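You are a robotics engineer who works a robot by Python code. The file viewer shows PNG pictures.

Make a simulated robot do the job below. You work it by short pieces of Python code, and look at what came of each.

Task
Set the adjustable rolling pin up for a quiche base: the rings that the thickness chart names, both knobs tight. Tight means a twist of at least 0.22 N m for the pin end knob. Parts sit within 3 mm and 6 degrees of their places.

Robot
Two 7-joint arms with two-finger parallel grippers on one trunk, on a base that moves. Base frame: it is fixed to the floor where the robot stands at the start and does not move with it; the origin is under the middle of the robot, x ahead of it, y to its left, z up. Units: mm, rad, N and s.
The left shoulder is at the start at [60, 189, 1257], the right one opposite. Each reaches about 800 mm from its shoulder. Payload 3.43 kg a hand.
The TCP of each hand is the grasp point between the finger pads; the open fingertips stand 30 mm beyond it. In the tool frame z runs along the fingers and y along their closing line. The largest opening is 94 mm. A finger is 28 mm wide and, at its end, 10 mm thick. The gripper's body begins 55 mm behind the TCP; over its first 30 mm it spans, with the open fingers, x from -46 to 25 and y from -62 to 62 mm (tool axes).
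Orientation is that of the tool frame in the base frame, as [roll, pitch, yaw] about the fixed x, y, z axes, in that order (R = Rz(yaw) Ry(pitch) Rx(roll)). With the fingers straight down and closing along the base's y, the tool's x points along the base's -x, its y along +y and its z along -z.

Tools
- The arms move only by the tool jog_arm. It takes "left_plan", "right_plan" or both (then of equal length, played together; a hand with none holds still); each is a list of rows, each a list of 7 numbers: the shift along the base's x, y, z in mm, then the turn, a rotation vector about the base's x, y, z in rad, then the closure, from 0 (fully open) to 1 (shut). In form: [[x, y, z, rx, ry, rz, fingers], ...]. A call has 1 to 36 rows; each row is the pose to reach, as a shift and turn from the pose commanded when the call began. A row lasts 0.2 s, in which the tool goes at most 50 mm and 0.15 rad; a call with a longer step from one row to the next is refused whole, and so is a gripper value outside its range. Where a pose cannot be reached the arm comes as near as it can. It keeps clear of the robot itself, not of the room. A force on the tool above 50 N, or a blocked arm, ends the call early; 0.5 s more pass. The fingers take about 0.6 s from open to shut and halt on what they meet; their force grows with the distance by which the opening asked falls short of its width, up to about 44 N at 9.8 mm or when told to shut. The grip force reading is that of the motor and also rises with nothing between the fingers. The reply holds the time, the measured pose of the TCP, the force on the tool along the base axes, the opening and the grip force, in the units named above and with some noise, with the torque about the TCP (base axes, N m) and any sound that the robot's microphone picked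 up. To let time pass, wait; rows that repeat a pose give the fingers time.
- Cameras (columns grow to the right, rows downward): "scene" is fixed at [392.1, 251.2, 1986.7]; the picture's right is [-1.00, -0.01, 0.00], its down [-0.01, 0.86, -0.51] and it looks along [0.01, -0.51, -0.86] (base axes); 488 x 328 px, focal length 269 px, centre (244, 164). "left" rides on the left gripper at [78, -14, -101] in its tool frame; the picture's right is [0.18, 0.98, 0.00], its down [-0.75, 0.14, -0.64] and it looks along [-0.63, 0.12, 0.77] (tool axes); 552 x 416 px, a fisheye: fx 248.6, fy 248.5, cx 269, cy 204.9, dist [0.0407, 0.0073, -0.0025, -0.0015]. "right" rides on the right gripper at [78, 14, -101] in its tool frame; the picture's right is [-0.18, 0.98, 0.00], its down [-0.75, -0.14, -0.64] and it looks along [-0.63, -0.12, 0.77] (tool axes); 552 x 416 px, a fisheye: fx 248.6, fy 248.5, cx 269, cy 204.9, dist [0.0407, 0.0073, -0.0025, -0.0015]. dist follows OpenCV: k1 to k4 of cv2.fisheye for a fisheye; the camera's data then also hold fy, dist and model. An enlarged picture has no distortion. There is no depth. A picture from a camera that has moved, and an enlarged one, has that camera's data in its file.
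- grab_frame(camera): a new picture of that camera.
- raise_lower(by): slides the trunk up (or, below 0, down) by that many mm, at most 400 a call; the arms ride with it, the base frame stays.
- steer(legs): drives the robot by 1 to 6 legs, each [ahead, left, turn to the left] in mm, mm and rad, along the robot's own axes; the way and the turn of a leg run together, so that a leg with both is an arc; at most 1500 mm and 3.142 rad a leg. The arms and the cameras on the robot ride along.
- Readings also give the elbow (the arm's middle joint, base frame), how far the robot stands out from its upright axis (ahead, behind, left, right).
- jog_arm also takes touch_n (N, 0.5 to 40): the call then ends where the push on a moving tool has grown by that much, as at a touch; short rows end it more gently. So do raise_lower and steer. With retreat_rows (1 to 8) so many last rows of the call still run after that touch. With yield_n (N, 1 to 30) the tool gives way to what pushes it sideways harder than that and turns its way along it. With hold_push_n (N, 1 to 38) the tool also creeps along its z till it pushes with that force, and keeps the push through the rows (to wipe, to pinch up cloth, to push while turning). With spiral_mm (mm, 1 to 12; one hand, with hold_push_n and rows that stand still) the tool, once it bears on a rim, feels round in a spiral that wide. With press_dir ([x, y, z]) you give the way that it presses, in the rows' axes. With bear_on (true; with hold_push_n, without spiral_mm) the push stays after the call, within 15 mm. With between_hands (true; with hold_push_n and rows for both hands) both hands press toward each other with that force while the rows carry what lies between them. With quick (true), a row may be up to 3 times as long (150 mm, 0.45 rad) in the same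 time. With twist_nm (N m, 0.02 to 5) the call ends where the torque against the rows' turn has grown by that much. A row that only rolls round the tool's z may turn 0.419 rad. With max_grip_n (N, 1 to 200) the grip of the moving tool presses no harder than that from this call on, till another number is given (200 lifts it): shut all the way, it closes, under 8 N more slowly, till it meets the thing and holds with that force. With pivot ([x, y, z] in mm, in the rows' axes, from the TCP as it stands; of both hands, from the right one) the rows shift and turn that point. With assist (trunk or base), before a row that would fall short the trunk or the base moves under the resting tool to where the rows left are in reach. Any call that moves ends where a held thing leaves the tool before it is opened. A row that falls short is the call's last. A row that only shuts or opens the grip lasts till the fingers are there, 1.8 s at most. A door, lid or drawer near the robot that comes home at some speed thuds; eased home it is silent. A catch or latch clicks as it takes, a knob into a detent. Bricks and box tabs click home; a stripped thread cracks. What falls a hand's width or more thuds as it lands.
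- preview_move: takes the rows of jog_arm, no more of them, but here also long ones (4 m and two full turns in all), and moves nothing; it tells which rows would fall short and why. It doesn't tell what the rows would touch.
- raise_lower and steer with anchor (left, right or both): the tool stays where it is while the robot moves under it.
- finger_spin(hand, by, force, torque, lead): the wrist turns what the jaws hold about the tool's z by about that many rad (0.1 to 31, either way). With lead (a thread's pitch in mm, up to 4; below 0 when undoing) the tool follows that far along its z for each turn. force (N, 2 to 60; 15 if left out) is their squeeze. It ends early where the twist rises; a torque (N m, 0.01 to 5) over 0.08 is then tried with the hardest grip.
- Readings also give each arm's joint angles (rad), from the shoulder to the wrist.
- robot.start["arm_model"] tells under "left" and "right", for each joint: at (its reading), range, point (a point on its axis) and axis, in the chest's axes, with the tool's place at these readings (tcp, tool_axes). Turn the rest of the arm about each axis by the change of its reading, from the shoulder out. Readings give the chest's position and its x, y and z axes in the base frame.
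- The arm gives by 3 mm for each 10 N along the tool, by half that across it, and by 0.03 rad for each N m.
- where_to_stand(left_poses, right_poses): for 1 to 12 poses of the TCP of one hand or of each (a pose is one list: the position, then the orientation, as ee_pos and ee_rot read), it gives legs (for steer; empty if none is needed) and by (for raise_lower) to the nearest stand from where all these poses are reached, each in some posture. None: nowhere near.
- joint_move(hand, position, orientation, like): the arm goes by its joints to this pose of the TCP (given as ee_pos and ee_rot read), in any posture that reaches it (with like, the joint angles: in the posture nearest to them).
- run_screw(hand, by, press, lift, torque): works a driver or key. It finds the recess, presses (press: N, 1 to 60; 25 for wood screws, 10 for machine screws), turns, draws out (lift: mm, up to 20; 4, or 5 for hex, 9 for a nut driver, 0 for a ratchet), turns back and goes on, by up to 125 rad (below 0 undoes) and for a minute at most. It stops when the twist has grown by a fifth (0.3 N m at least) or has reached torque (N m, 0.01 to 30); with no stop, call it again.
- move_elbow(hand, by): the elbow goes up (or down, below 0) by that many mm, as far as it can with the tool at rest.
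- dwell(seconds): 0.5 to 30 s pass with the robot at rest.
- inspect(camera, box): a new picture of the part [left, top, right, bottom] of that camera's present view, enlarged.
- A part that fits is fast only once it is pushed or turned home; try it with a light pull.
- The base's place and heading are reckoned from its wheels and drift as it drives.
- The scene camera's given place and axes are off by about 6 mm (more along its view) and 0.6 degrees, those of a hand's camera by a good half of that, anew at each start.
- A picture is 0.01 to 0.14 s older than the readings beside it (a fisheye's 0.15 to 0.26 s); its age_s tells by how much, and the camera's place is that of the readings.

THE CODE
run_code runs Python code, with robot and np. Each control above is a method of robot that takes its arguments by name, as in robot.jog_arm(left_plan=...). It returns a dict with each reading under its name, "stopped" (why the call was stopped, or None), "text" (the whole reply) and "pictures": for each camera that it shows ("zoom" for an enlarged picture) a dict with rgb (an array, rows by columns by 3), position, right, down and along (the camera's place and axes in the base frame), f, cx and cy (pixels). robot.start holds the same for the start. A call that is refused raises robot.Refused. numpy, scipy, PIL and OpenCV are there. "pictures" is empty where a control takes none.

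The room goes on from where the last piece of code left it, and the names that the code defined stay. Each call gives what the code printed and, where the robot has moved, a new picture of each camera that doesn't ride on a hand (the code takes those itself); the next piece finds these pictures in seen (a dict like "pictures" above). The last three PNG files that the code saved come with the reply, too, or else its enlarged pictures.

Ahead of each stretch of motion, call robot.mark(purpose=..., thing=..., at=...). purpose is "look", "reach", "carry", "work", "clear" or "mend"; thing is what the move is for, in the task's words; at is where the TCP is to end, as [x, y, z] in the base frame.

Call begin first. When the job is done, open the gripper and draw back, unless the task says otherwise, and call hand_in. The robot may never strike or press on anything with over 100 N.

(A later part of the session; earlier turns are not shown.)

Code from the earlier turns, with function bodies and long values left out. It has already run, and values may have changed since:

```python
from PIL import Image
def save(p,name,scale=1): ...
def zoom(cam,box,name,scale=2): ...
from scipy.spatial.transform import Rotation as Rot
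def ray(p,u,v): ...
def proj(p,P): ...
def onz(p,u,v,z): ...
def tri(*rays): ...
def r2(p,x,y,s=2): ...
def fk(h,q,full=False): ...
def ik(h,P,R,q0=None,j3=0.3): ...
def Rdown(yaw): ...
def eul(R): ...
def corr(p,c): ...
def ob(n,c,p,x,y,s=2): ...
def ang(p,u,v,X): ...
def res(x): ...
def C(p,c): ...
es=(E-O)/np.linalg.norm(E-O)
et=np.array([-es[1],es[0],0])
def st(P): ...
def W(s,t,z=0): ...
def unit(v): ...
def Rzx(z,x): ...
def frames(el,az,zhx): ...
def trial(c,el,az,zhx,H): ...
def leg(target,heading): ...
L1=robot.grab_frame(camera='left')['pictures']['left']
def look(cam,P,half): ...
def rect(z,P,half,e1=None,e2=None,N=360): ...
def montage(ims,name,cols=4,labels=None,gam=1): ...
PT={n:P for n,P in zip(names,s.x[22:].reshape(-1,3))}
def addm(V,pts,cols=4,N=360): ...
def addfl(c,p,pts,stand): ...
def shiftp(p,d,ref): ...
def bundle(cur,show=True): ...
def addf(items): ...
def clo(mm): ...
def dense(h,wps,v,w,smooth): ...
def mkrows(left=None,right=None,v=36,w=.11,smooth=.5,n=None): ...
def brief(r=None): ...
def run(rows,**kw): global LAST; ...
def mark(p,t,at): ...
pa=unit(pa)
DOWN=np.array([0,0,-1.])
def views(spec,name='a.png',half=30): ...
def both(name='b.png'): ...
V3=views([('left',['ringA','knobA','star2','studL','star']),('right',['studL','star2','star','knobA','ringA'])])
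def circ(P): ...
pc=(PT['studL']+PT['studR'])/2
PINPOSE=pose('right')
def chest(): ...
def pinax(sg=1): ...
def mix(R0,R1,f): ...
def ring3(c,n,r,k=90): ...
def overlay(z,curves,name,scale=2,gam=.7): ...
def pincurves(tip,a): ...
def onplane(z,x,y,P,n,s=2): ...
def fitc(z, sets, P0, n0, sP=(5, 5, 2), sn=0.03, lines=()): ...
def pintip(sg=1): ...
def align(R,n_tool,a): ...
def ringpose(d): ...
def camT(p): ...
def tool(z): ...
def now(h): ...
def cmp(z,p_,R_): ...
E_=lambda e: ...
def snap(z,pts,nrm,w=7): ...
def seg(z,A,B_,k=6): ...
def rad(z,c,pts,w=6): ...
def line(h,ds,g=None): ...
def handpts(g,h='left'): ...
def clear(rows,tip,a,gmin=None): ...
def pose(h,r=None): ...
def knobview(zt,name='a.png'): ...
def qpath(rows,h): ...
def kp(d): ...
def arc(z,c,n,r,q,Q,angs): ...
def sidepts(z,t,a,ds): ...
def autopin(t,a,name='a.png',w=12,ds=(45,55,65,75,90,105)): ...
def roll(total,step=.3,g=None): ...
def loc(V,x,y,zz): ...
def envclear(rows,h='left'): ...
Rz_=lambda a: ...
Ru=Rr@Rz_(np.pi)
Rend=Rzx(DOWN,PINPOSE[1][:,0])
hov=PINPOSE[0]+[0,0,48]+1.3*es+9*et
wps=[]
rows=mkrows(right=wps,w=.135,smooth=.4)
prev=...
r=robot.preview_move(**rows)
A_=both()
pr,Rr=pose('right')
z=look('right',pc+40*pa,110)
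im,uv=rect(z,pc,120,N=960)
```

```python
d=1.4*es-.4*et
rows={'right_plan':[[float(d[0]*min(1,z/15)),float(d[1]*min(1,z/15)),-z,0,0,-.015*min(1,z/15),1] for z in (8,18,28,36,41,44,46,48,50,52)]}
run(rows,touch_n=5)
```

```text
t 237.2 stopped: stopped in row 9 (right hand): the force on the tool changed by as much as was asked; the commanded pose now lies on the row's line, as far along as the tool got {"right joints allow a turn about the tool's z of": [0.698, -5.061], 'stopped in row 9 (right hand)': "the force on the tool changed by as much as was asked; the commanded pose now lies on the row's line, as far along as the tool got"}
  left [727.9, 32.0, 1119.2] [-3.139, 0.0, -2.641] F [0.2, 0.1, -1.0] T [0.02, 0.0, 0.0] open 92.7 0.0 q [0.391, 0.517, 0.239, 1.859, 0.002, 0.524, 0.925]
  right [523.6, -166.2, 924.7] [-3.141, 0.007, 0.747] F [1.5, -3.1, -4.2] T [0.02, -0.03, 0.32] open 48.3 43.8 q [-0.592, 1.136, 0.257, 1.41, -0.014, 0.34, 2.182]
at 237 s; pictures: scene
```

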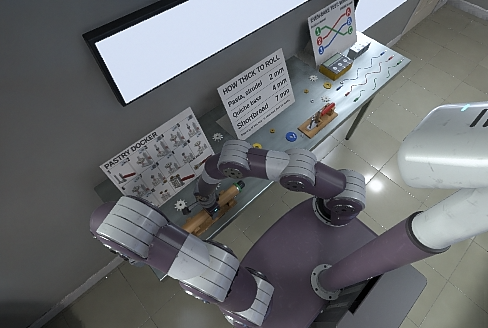

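```python
d=1.3*et
rows={'right_plan':[[float(d[0]),float(d[1]),-z,0,0,.012,1] for z in (1,2.5,4,5)]}
run(rows,touch_n=7)
```

```text
t 238.8 stopped: stopped in row 4 (right hand): the force on the tool changed by as much as was asked; the commanded pose now lies on the row's line, as far along as the tool got {"right joints allow a turn about the tool's z of": [0.698, -5.061], 'stopped in row 4 (right hand)': "the force on the tool changed by as much as was asked; the commanded pose now lies on the row's line, as far along as the tool got"}
  left [727.7, 32.4, 1119.3] [-3.139, 0.0, -2.641] F [0.1, -0.4, 0.8] T [0.05, 0.01, 0.0] open 92.7 0.1 q [0.391, 0.518, 0.237, 1.859, 0.002, 0.524, 0.925]
  right [522.9, -167.9, 921.0] [-3.141, 0.007, 0.747] F [-1.1, 1.8, -1.3] T [0.2, -0.28, 0.1] open 48.3 43.7 q [-0.588, 1.145, 0.255, 1.4, -0.01, 0.344, 2.176]
at 239 s; pictures: scene
```

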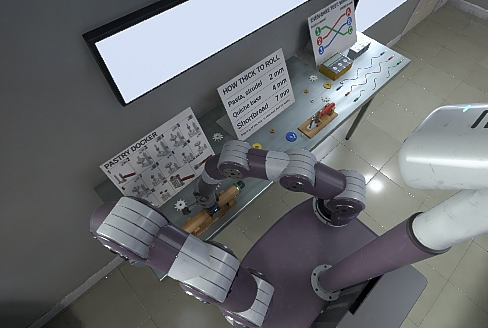

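```python
pr,Rr=pose('right'); end=pr+[0,0,200]+90*es-20*et
mark('clear','rolling pin',end)
run({'right_plan':[[0,0,0,0,0,0,clo(72)]]})
run(mkrows(right=[(pr+[0,0,85],Rr),(end,Rr,0.)]))
```

```text
t 240.1 stopped: None {'left_mean force': [-0.1, -0.05, -0.06], 'right_mean force': [-0.01, -0.05, -0.17], "right joints allow a turn about the tool's z of": [0.698, -5.061]}
  left [727.6, 32.5, 1119.3] [-3.139, 0.0, -2.641] F [-0.2, -0.1, 0.4] T [0.0, 0.02, -0.02] open 92.7 0.0 q [0.391, 0.518, 0.237, 1.857, 0.002, 0.524, 0.927]
  right [522.3, -168.5, 921.8] [-3.138, 0.006, 0.748] F [-0.3, 0.7, 0.5] T [0.01, -0.02, 0.0] open 72.3 0.1 q [-0.585, 1.145, 0.257, 1.401, -0.01, 0.344, 2.173]
t 242.3 stopped: None {"right joints allow a turn about the tool's z of": [0.873, -4.887]}
  left [727.4, 32.4, 1119.4] [-3.139, 0.0, -2.641] F [0.0, 0.1, 0.2] T [-0.01, 0.0, 0.01] open 92.7 0.1 q [0.391, 0.52, 0.237, 1.855, 0.003, 0.525, 0.925]
  right [444.9, -212.5, 1120.4] [-3.14, 0.0, 0.748] F [0.4, -0.2, -0.8] T [0.01, 0.01, 0.01] open 92.1 0.1 q [-0.419, 0.49, 0.253, 1.89, 0.0, 0.506, 1.995]
at 242 s; pictures: scene
```

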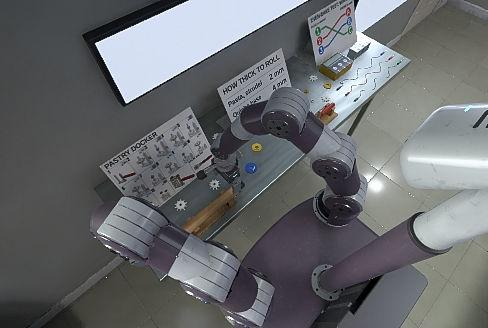

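```python
ims=[];lb=[]
for cam,s_,dt in (('left',150,9),('right',474,8),('scene',473,0),('scene',150,0)):
    P=W(s_,71+dt,921)
    try: z=look(cam,P,45); ims.append(rect(z,P,45,N=540)[0]); lb.append(cam+str(s_))
    except Exception as e: print(cam,e)
montage(ims,'a.png',cols=2,labels=lb,gam=.7)
S9=robot.grab_frame(camera='scene')['pictures']['scene']; save(S9,'c.png',3); _=both()
```

```text
at 242 s; pictures: a.png, c.png, b.png
```

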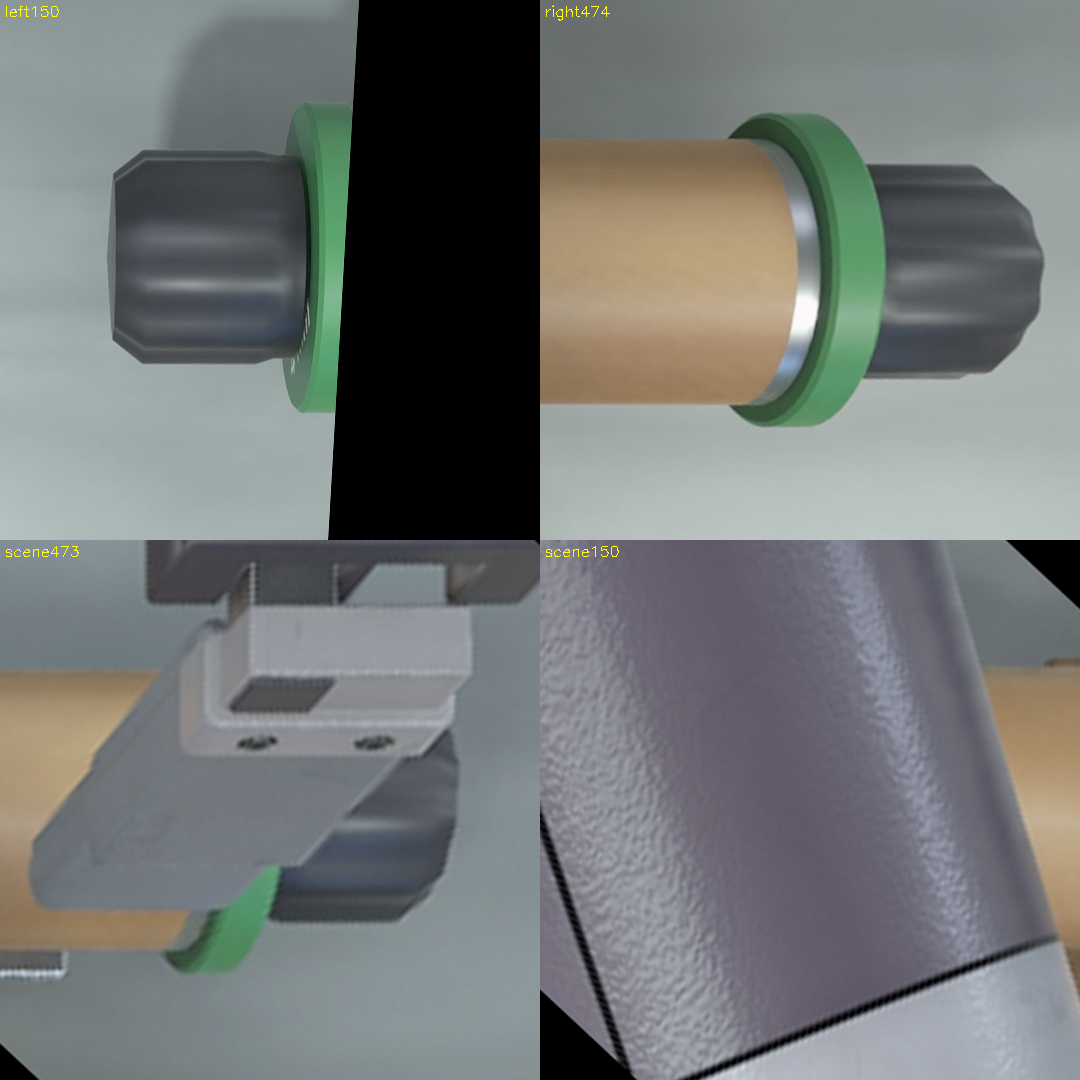

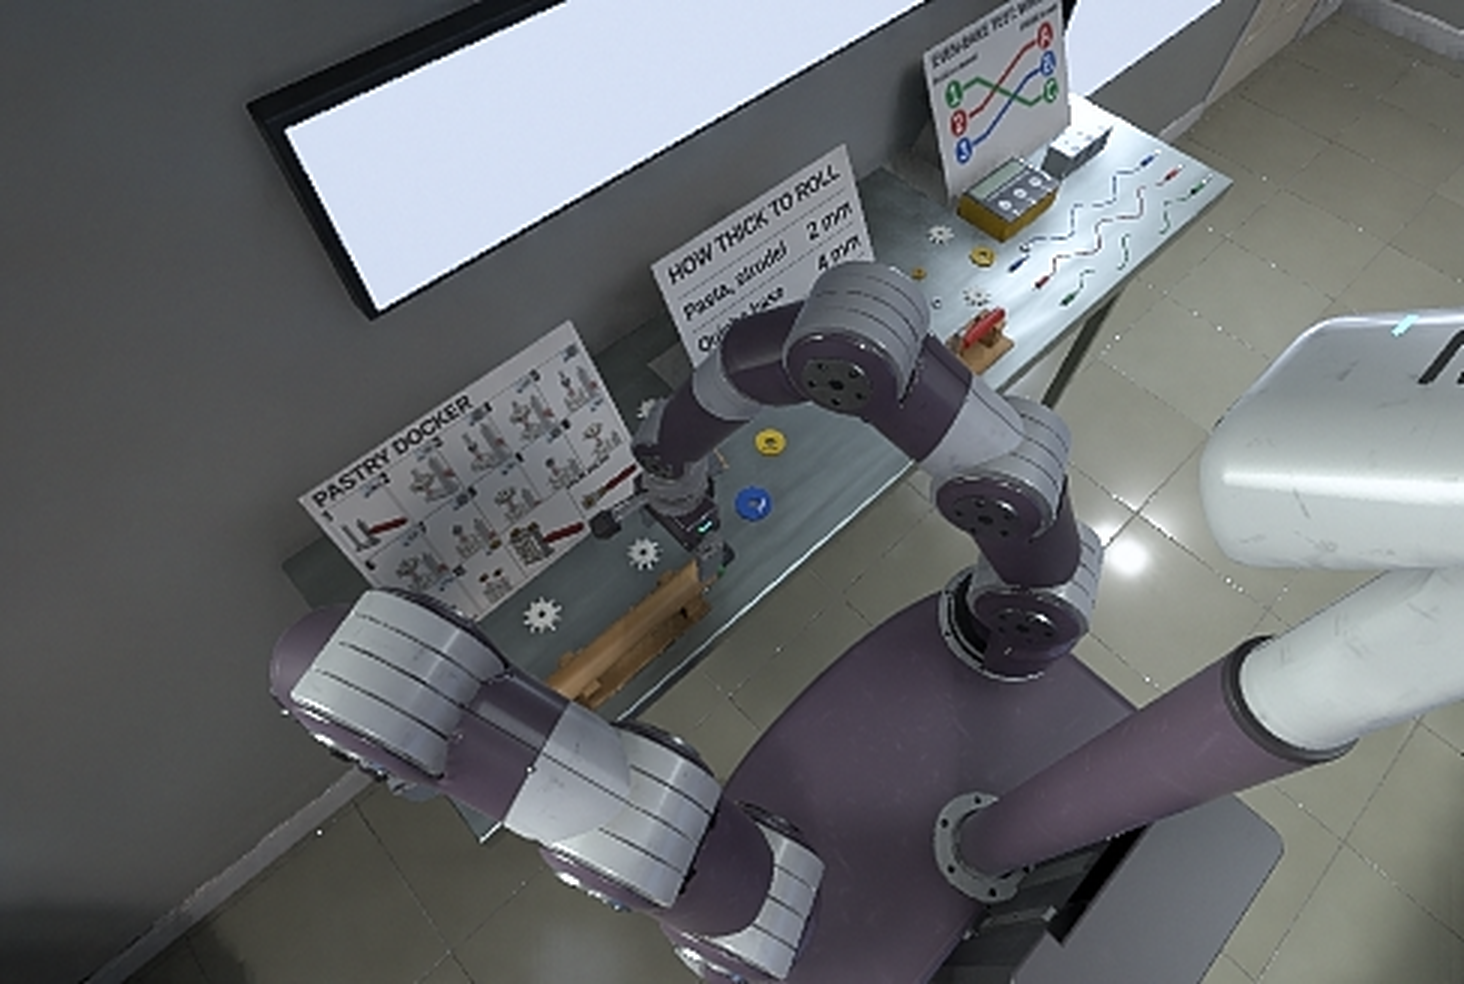

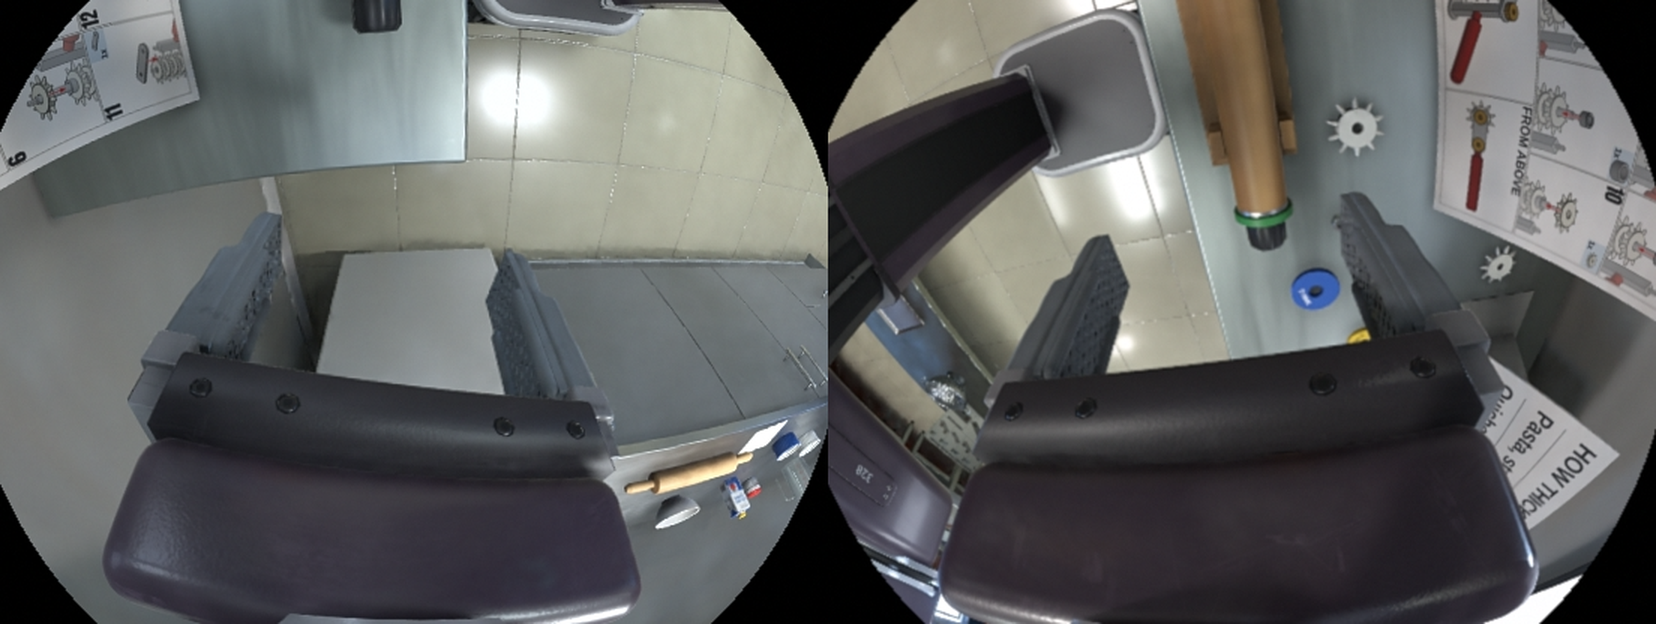

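Request:
hand_in()

```text
Handed in.
```

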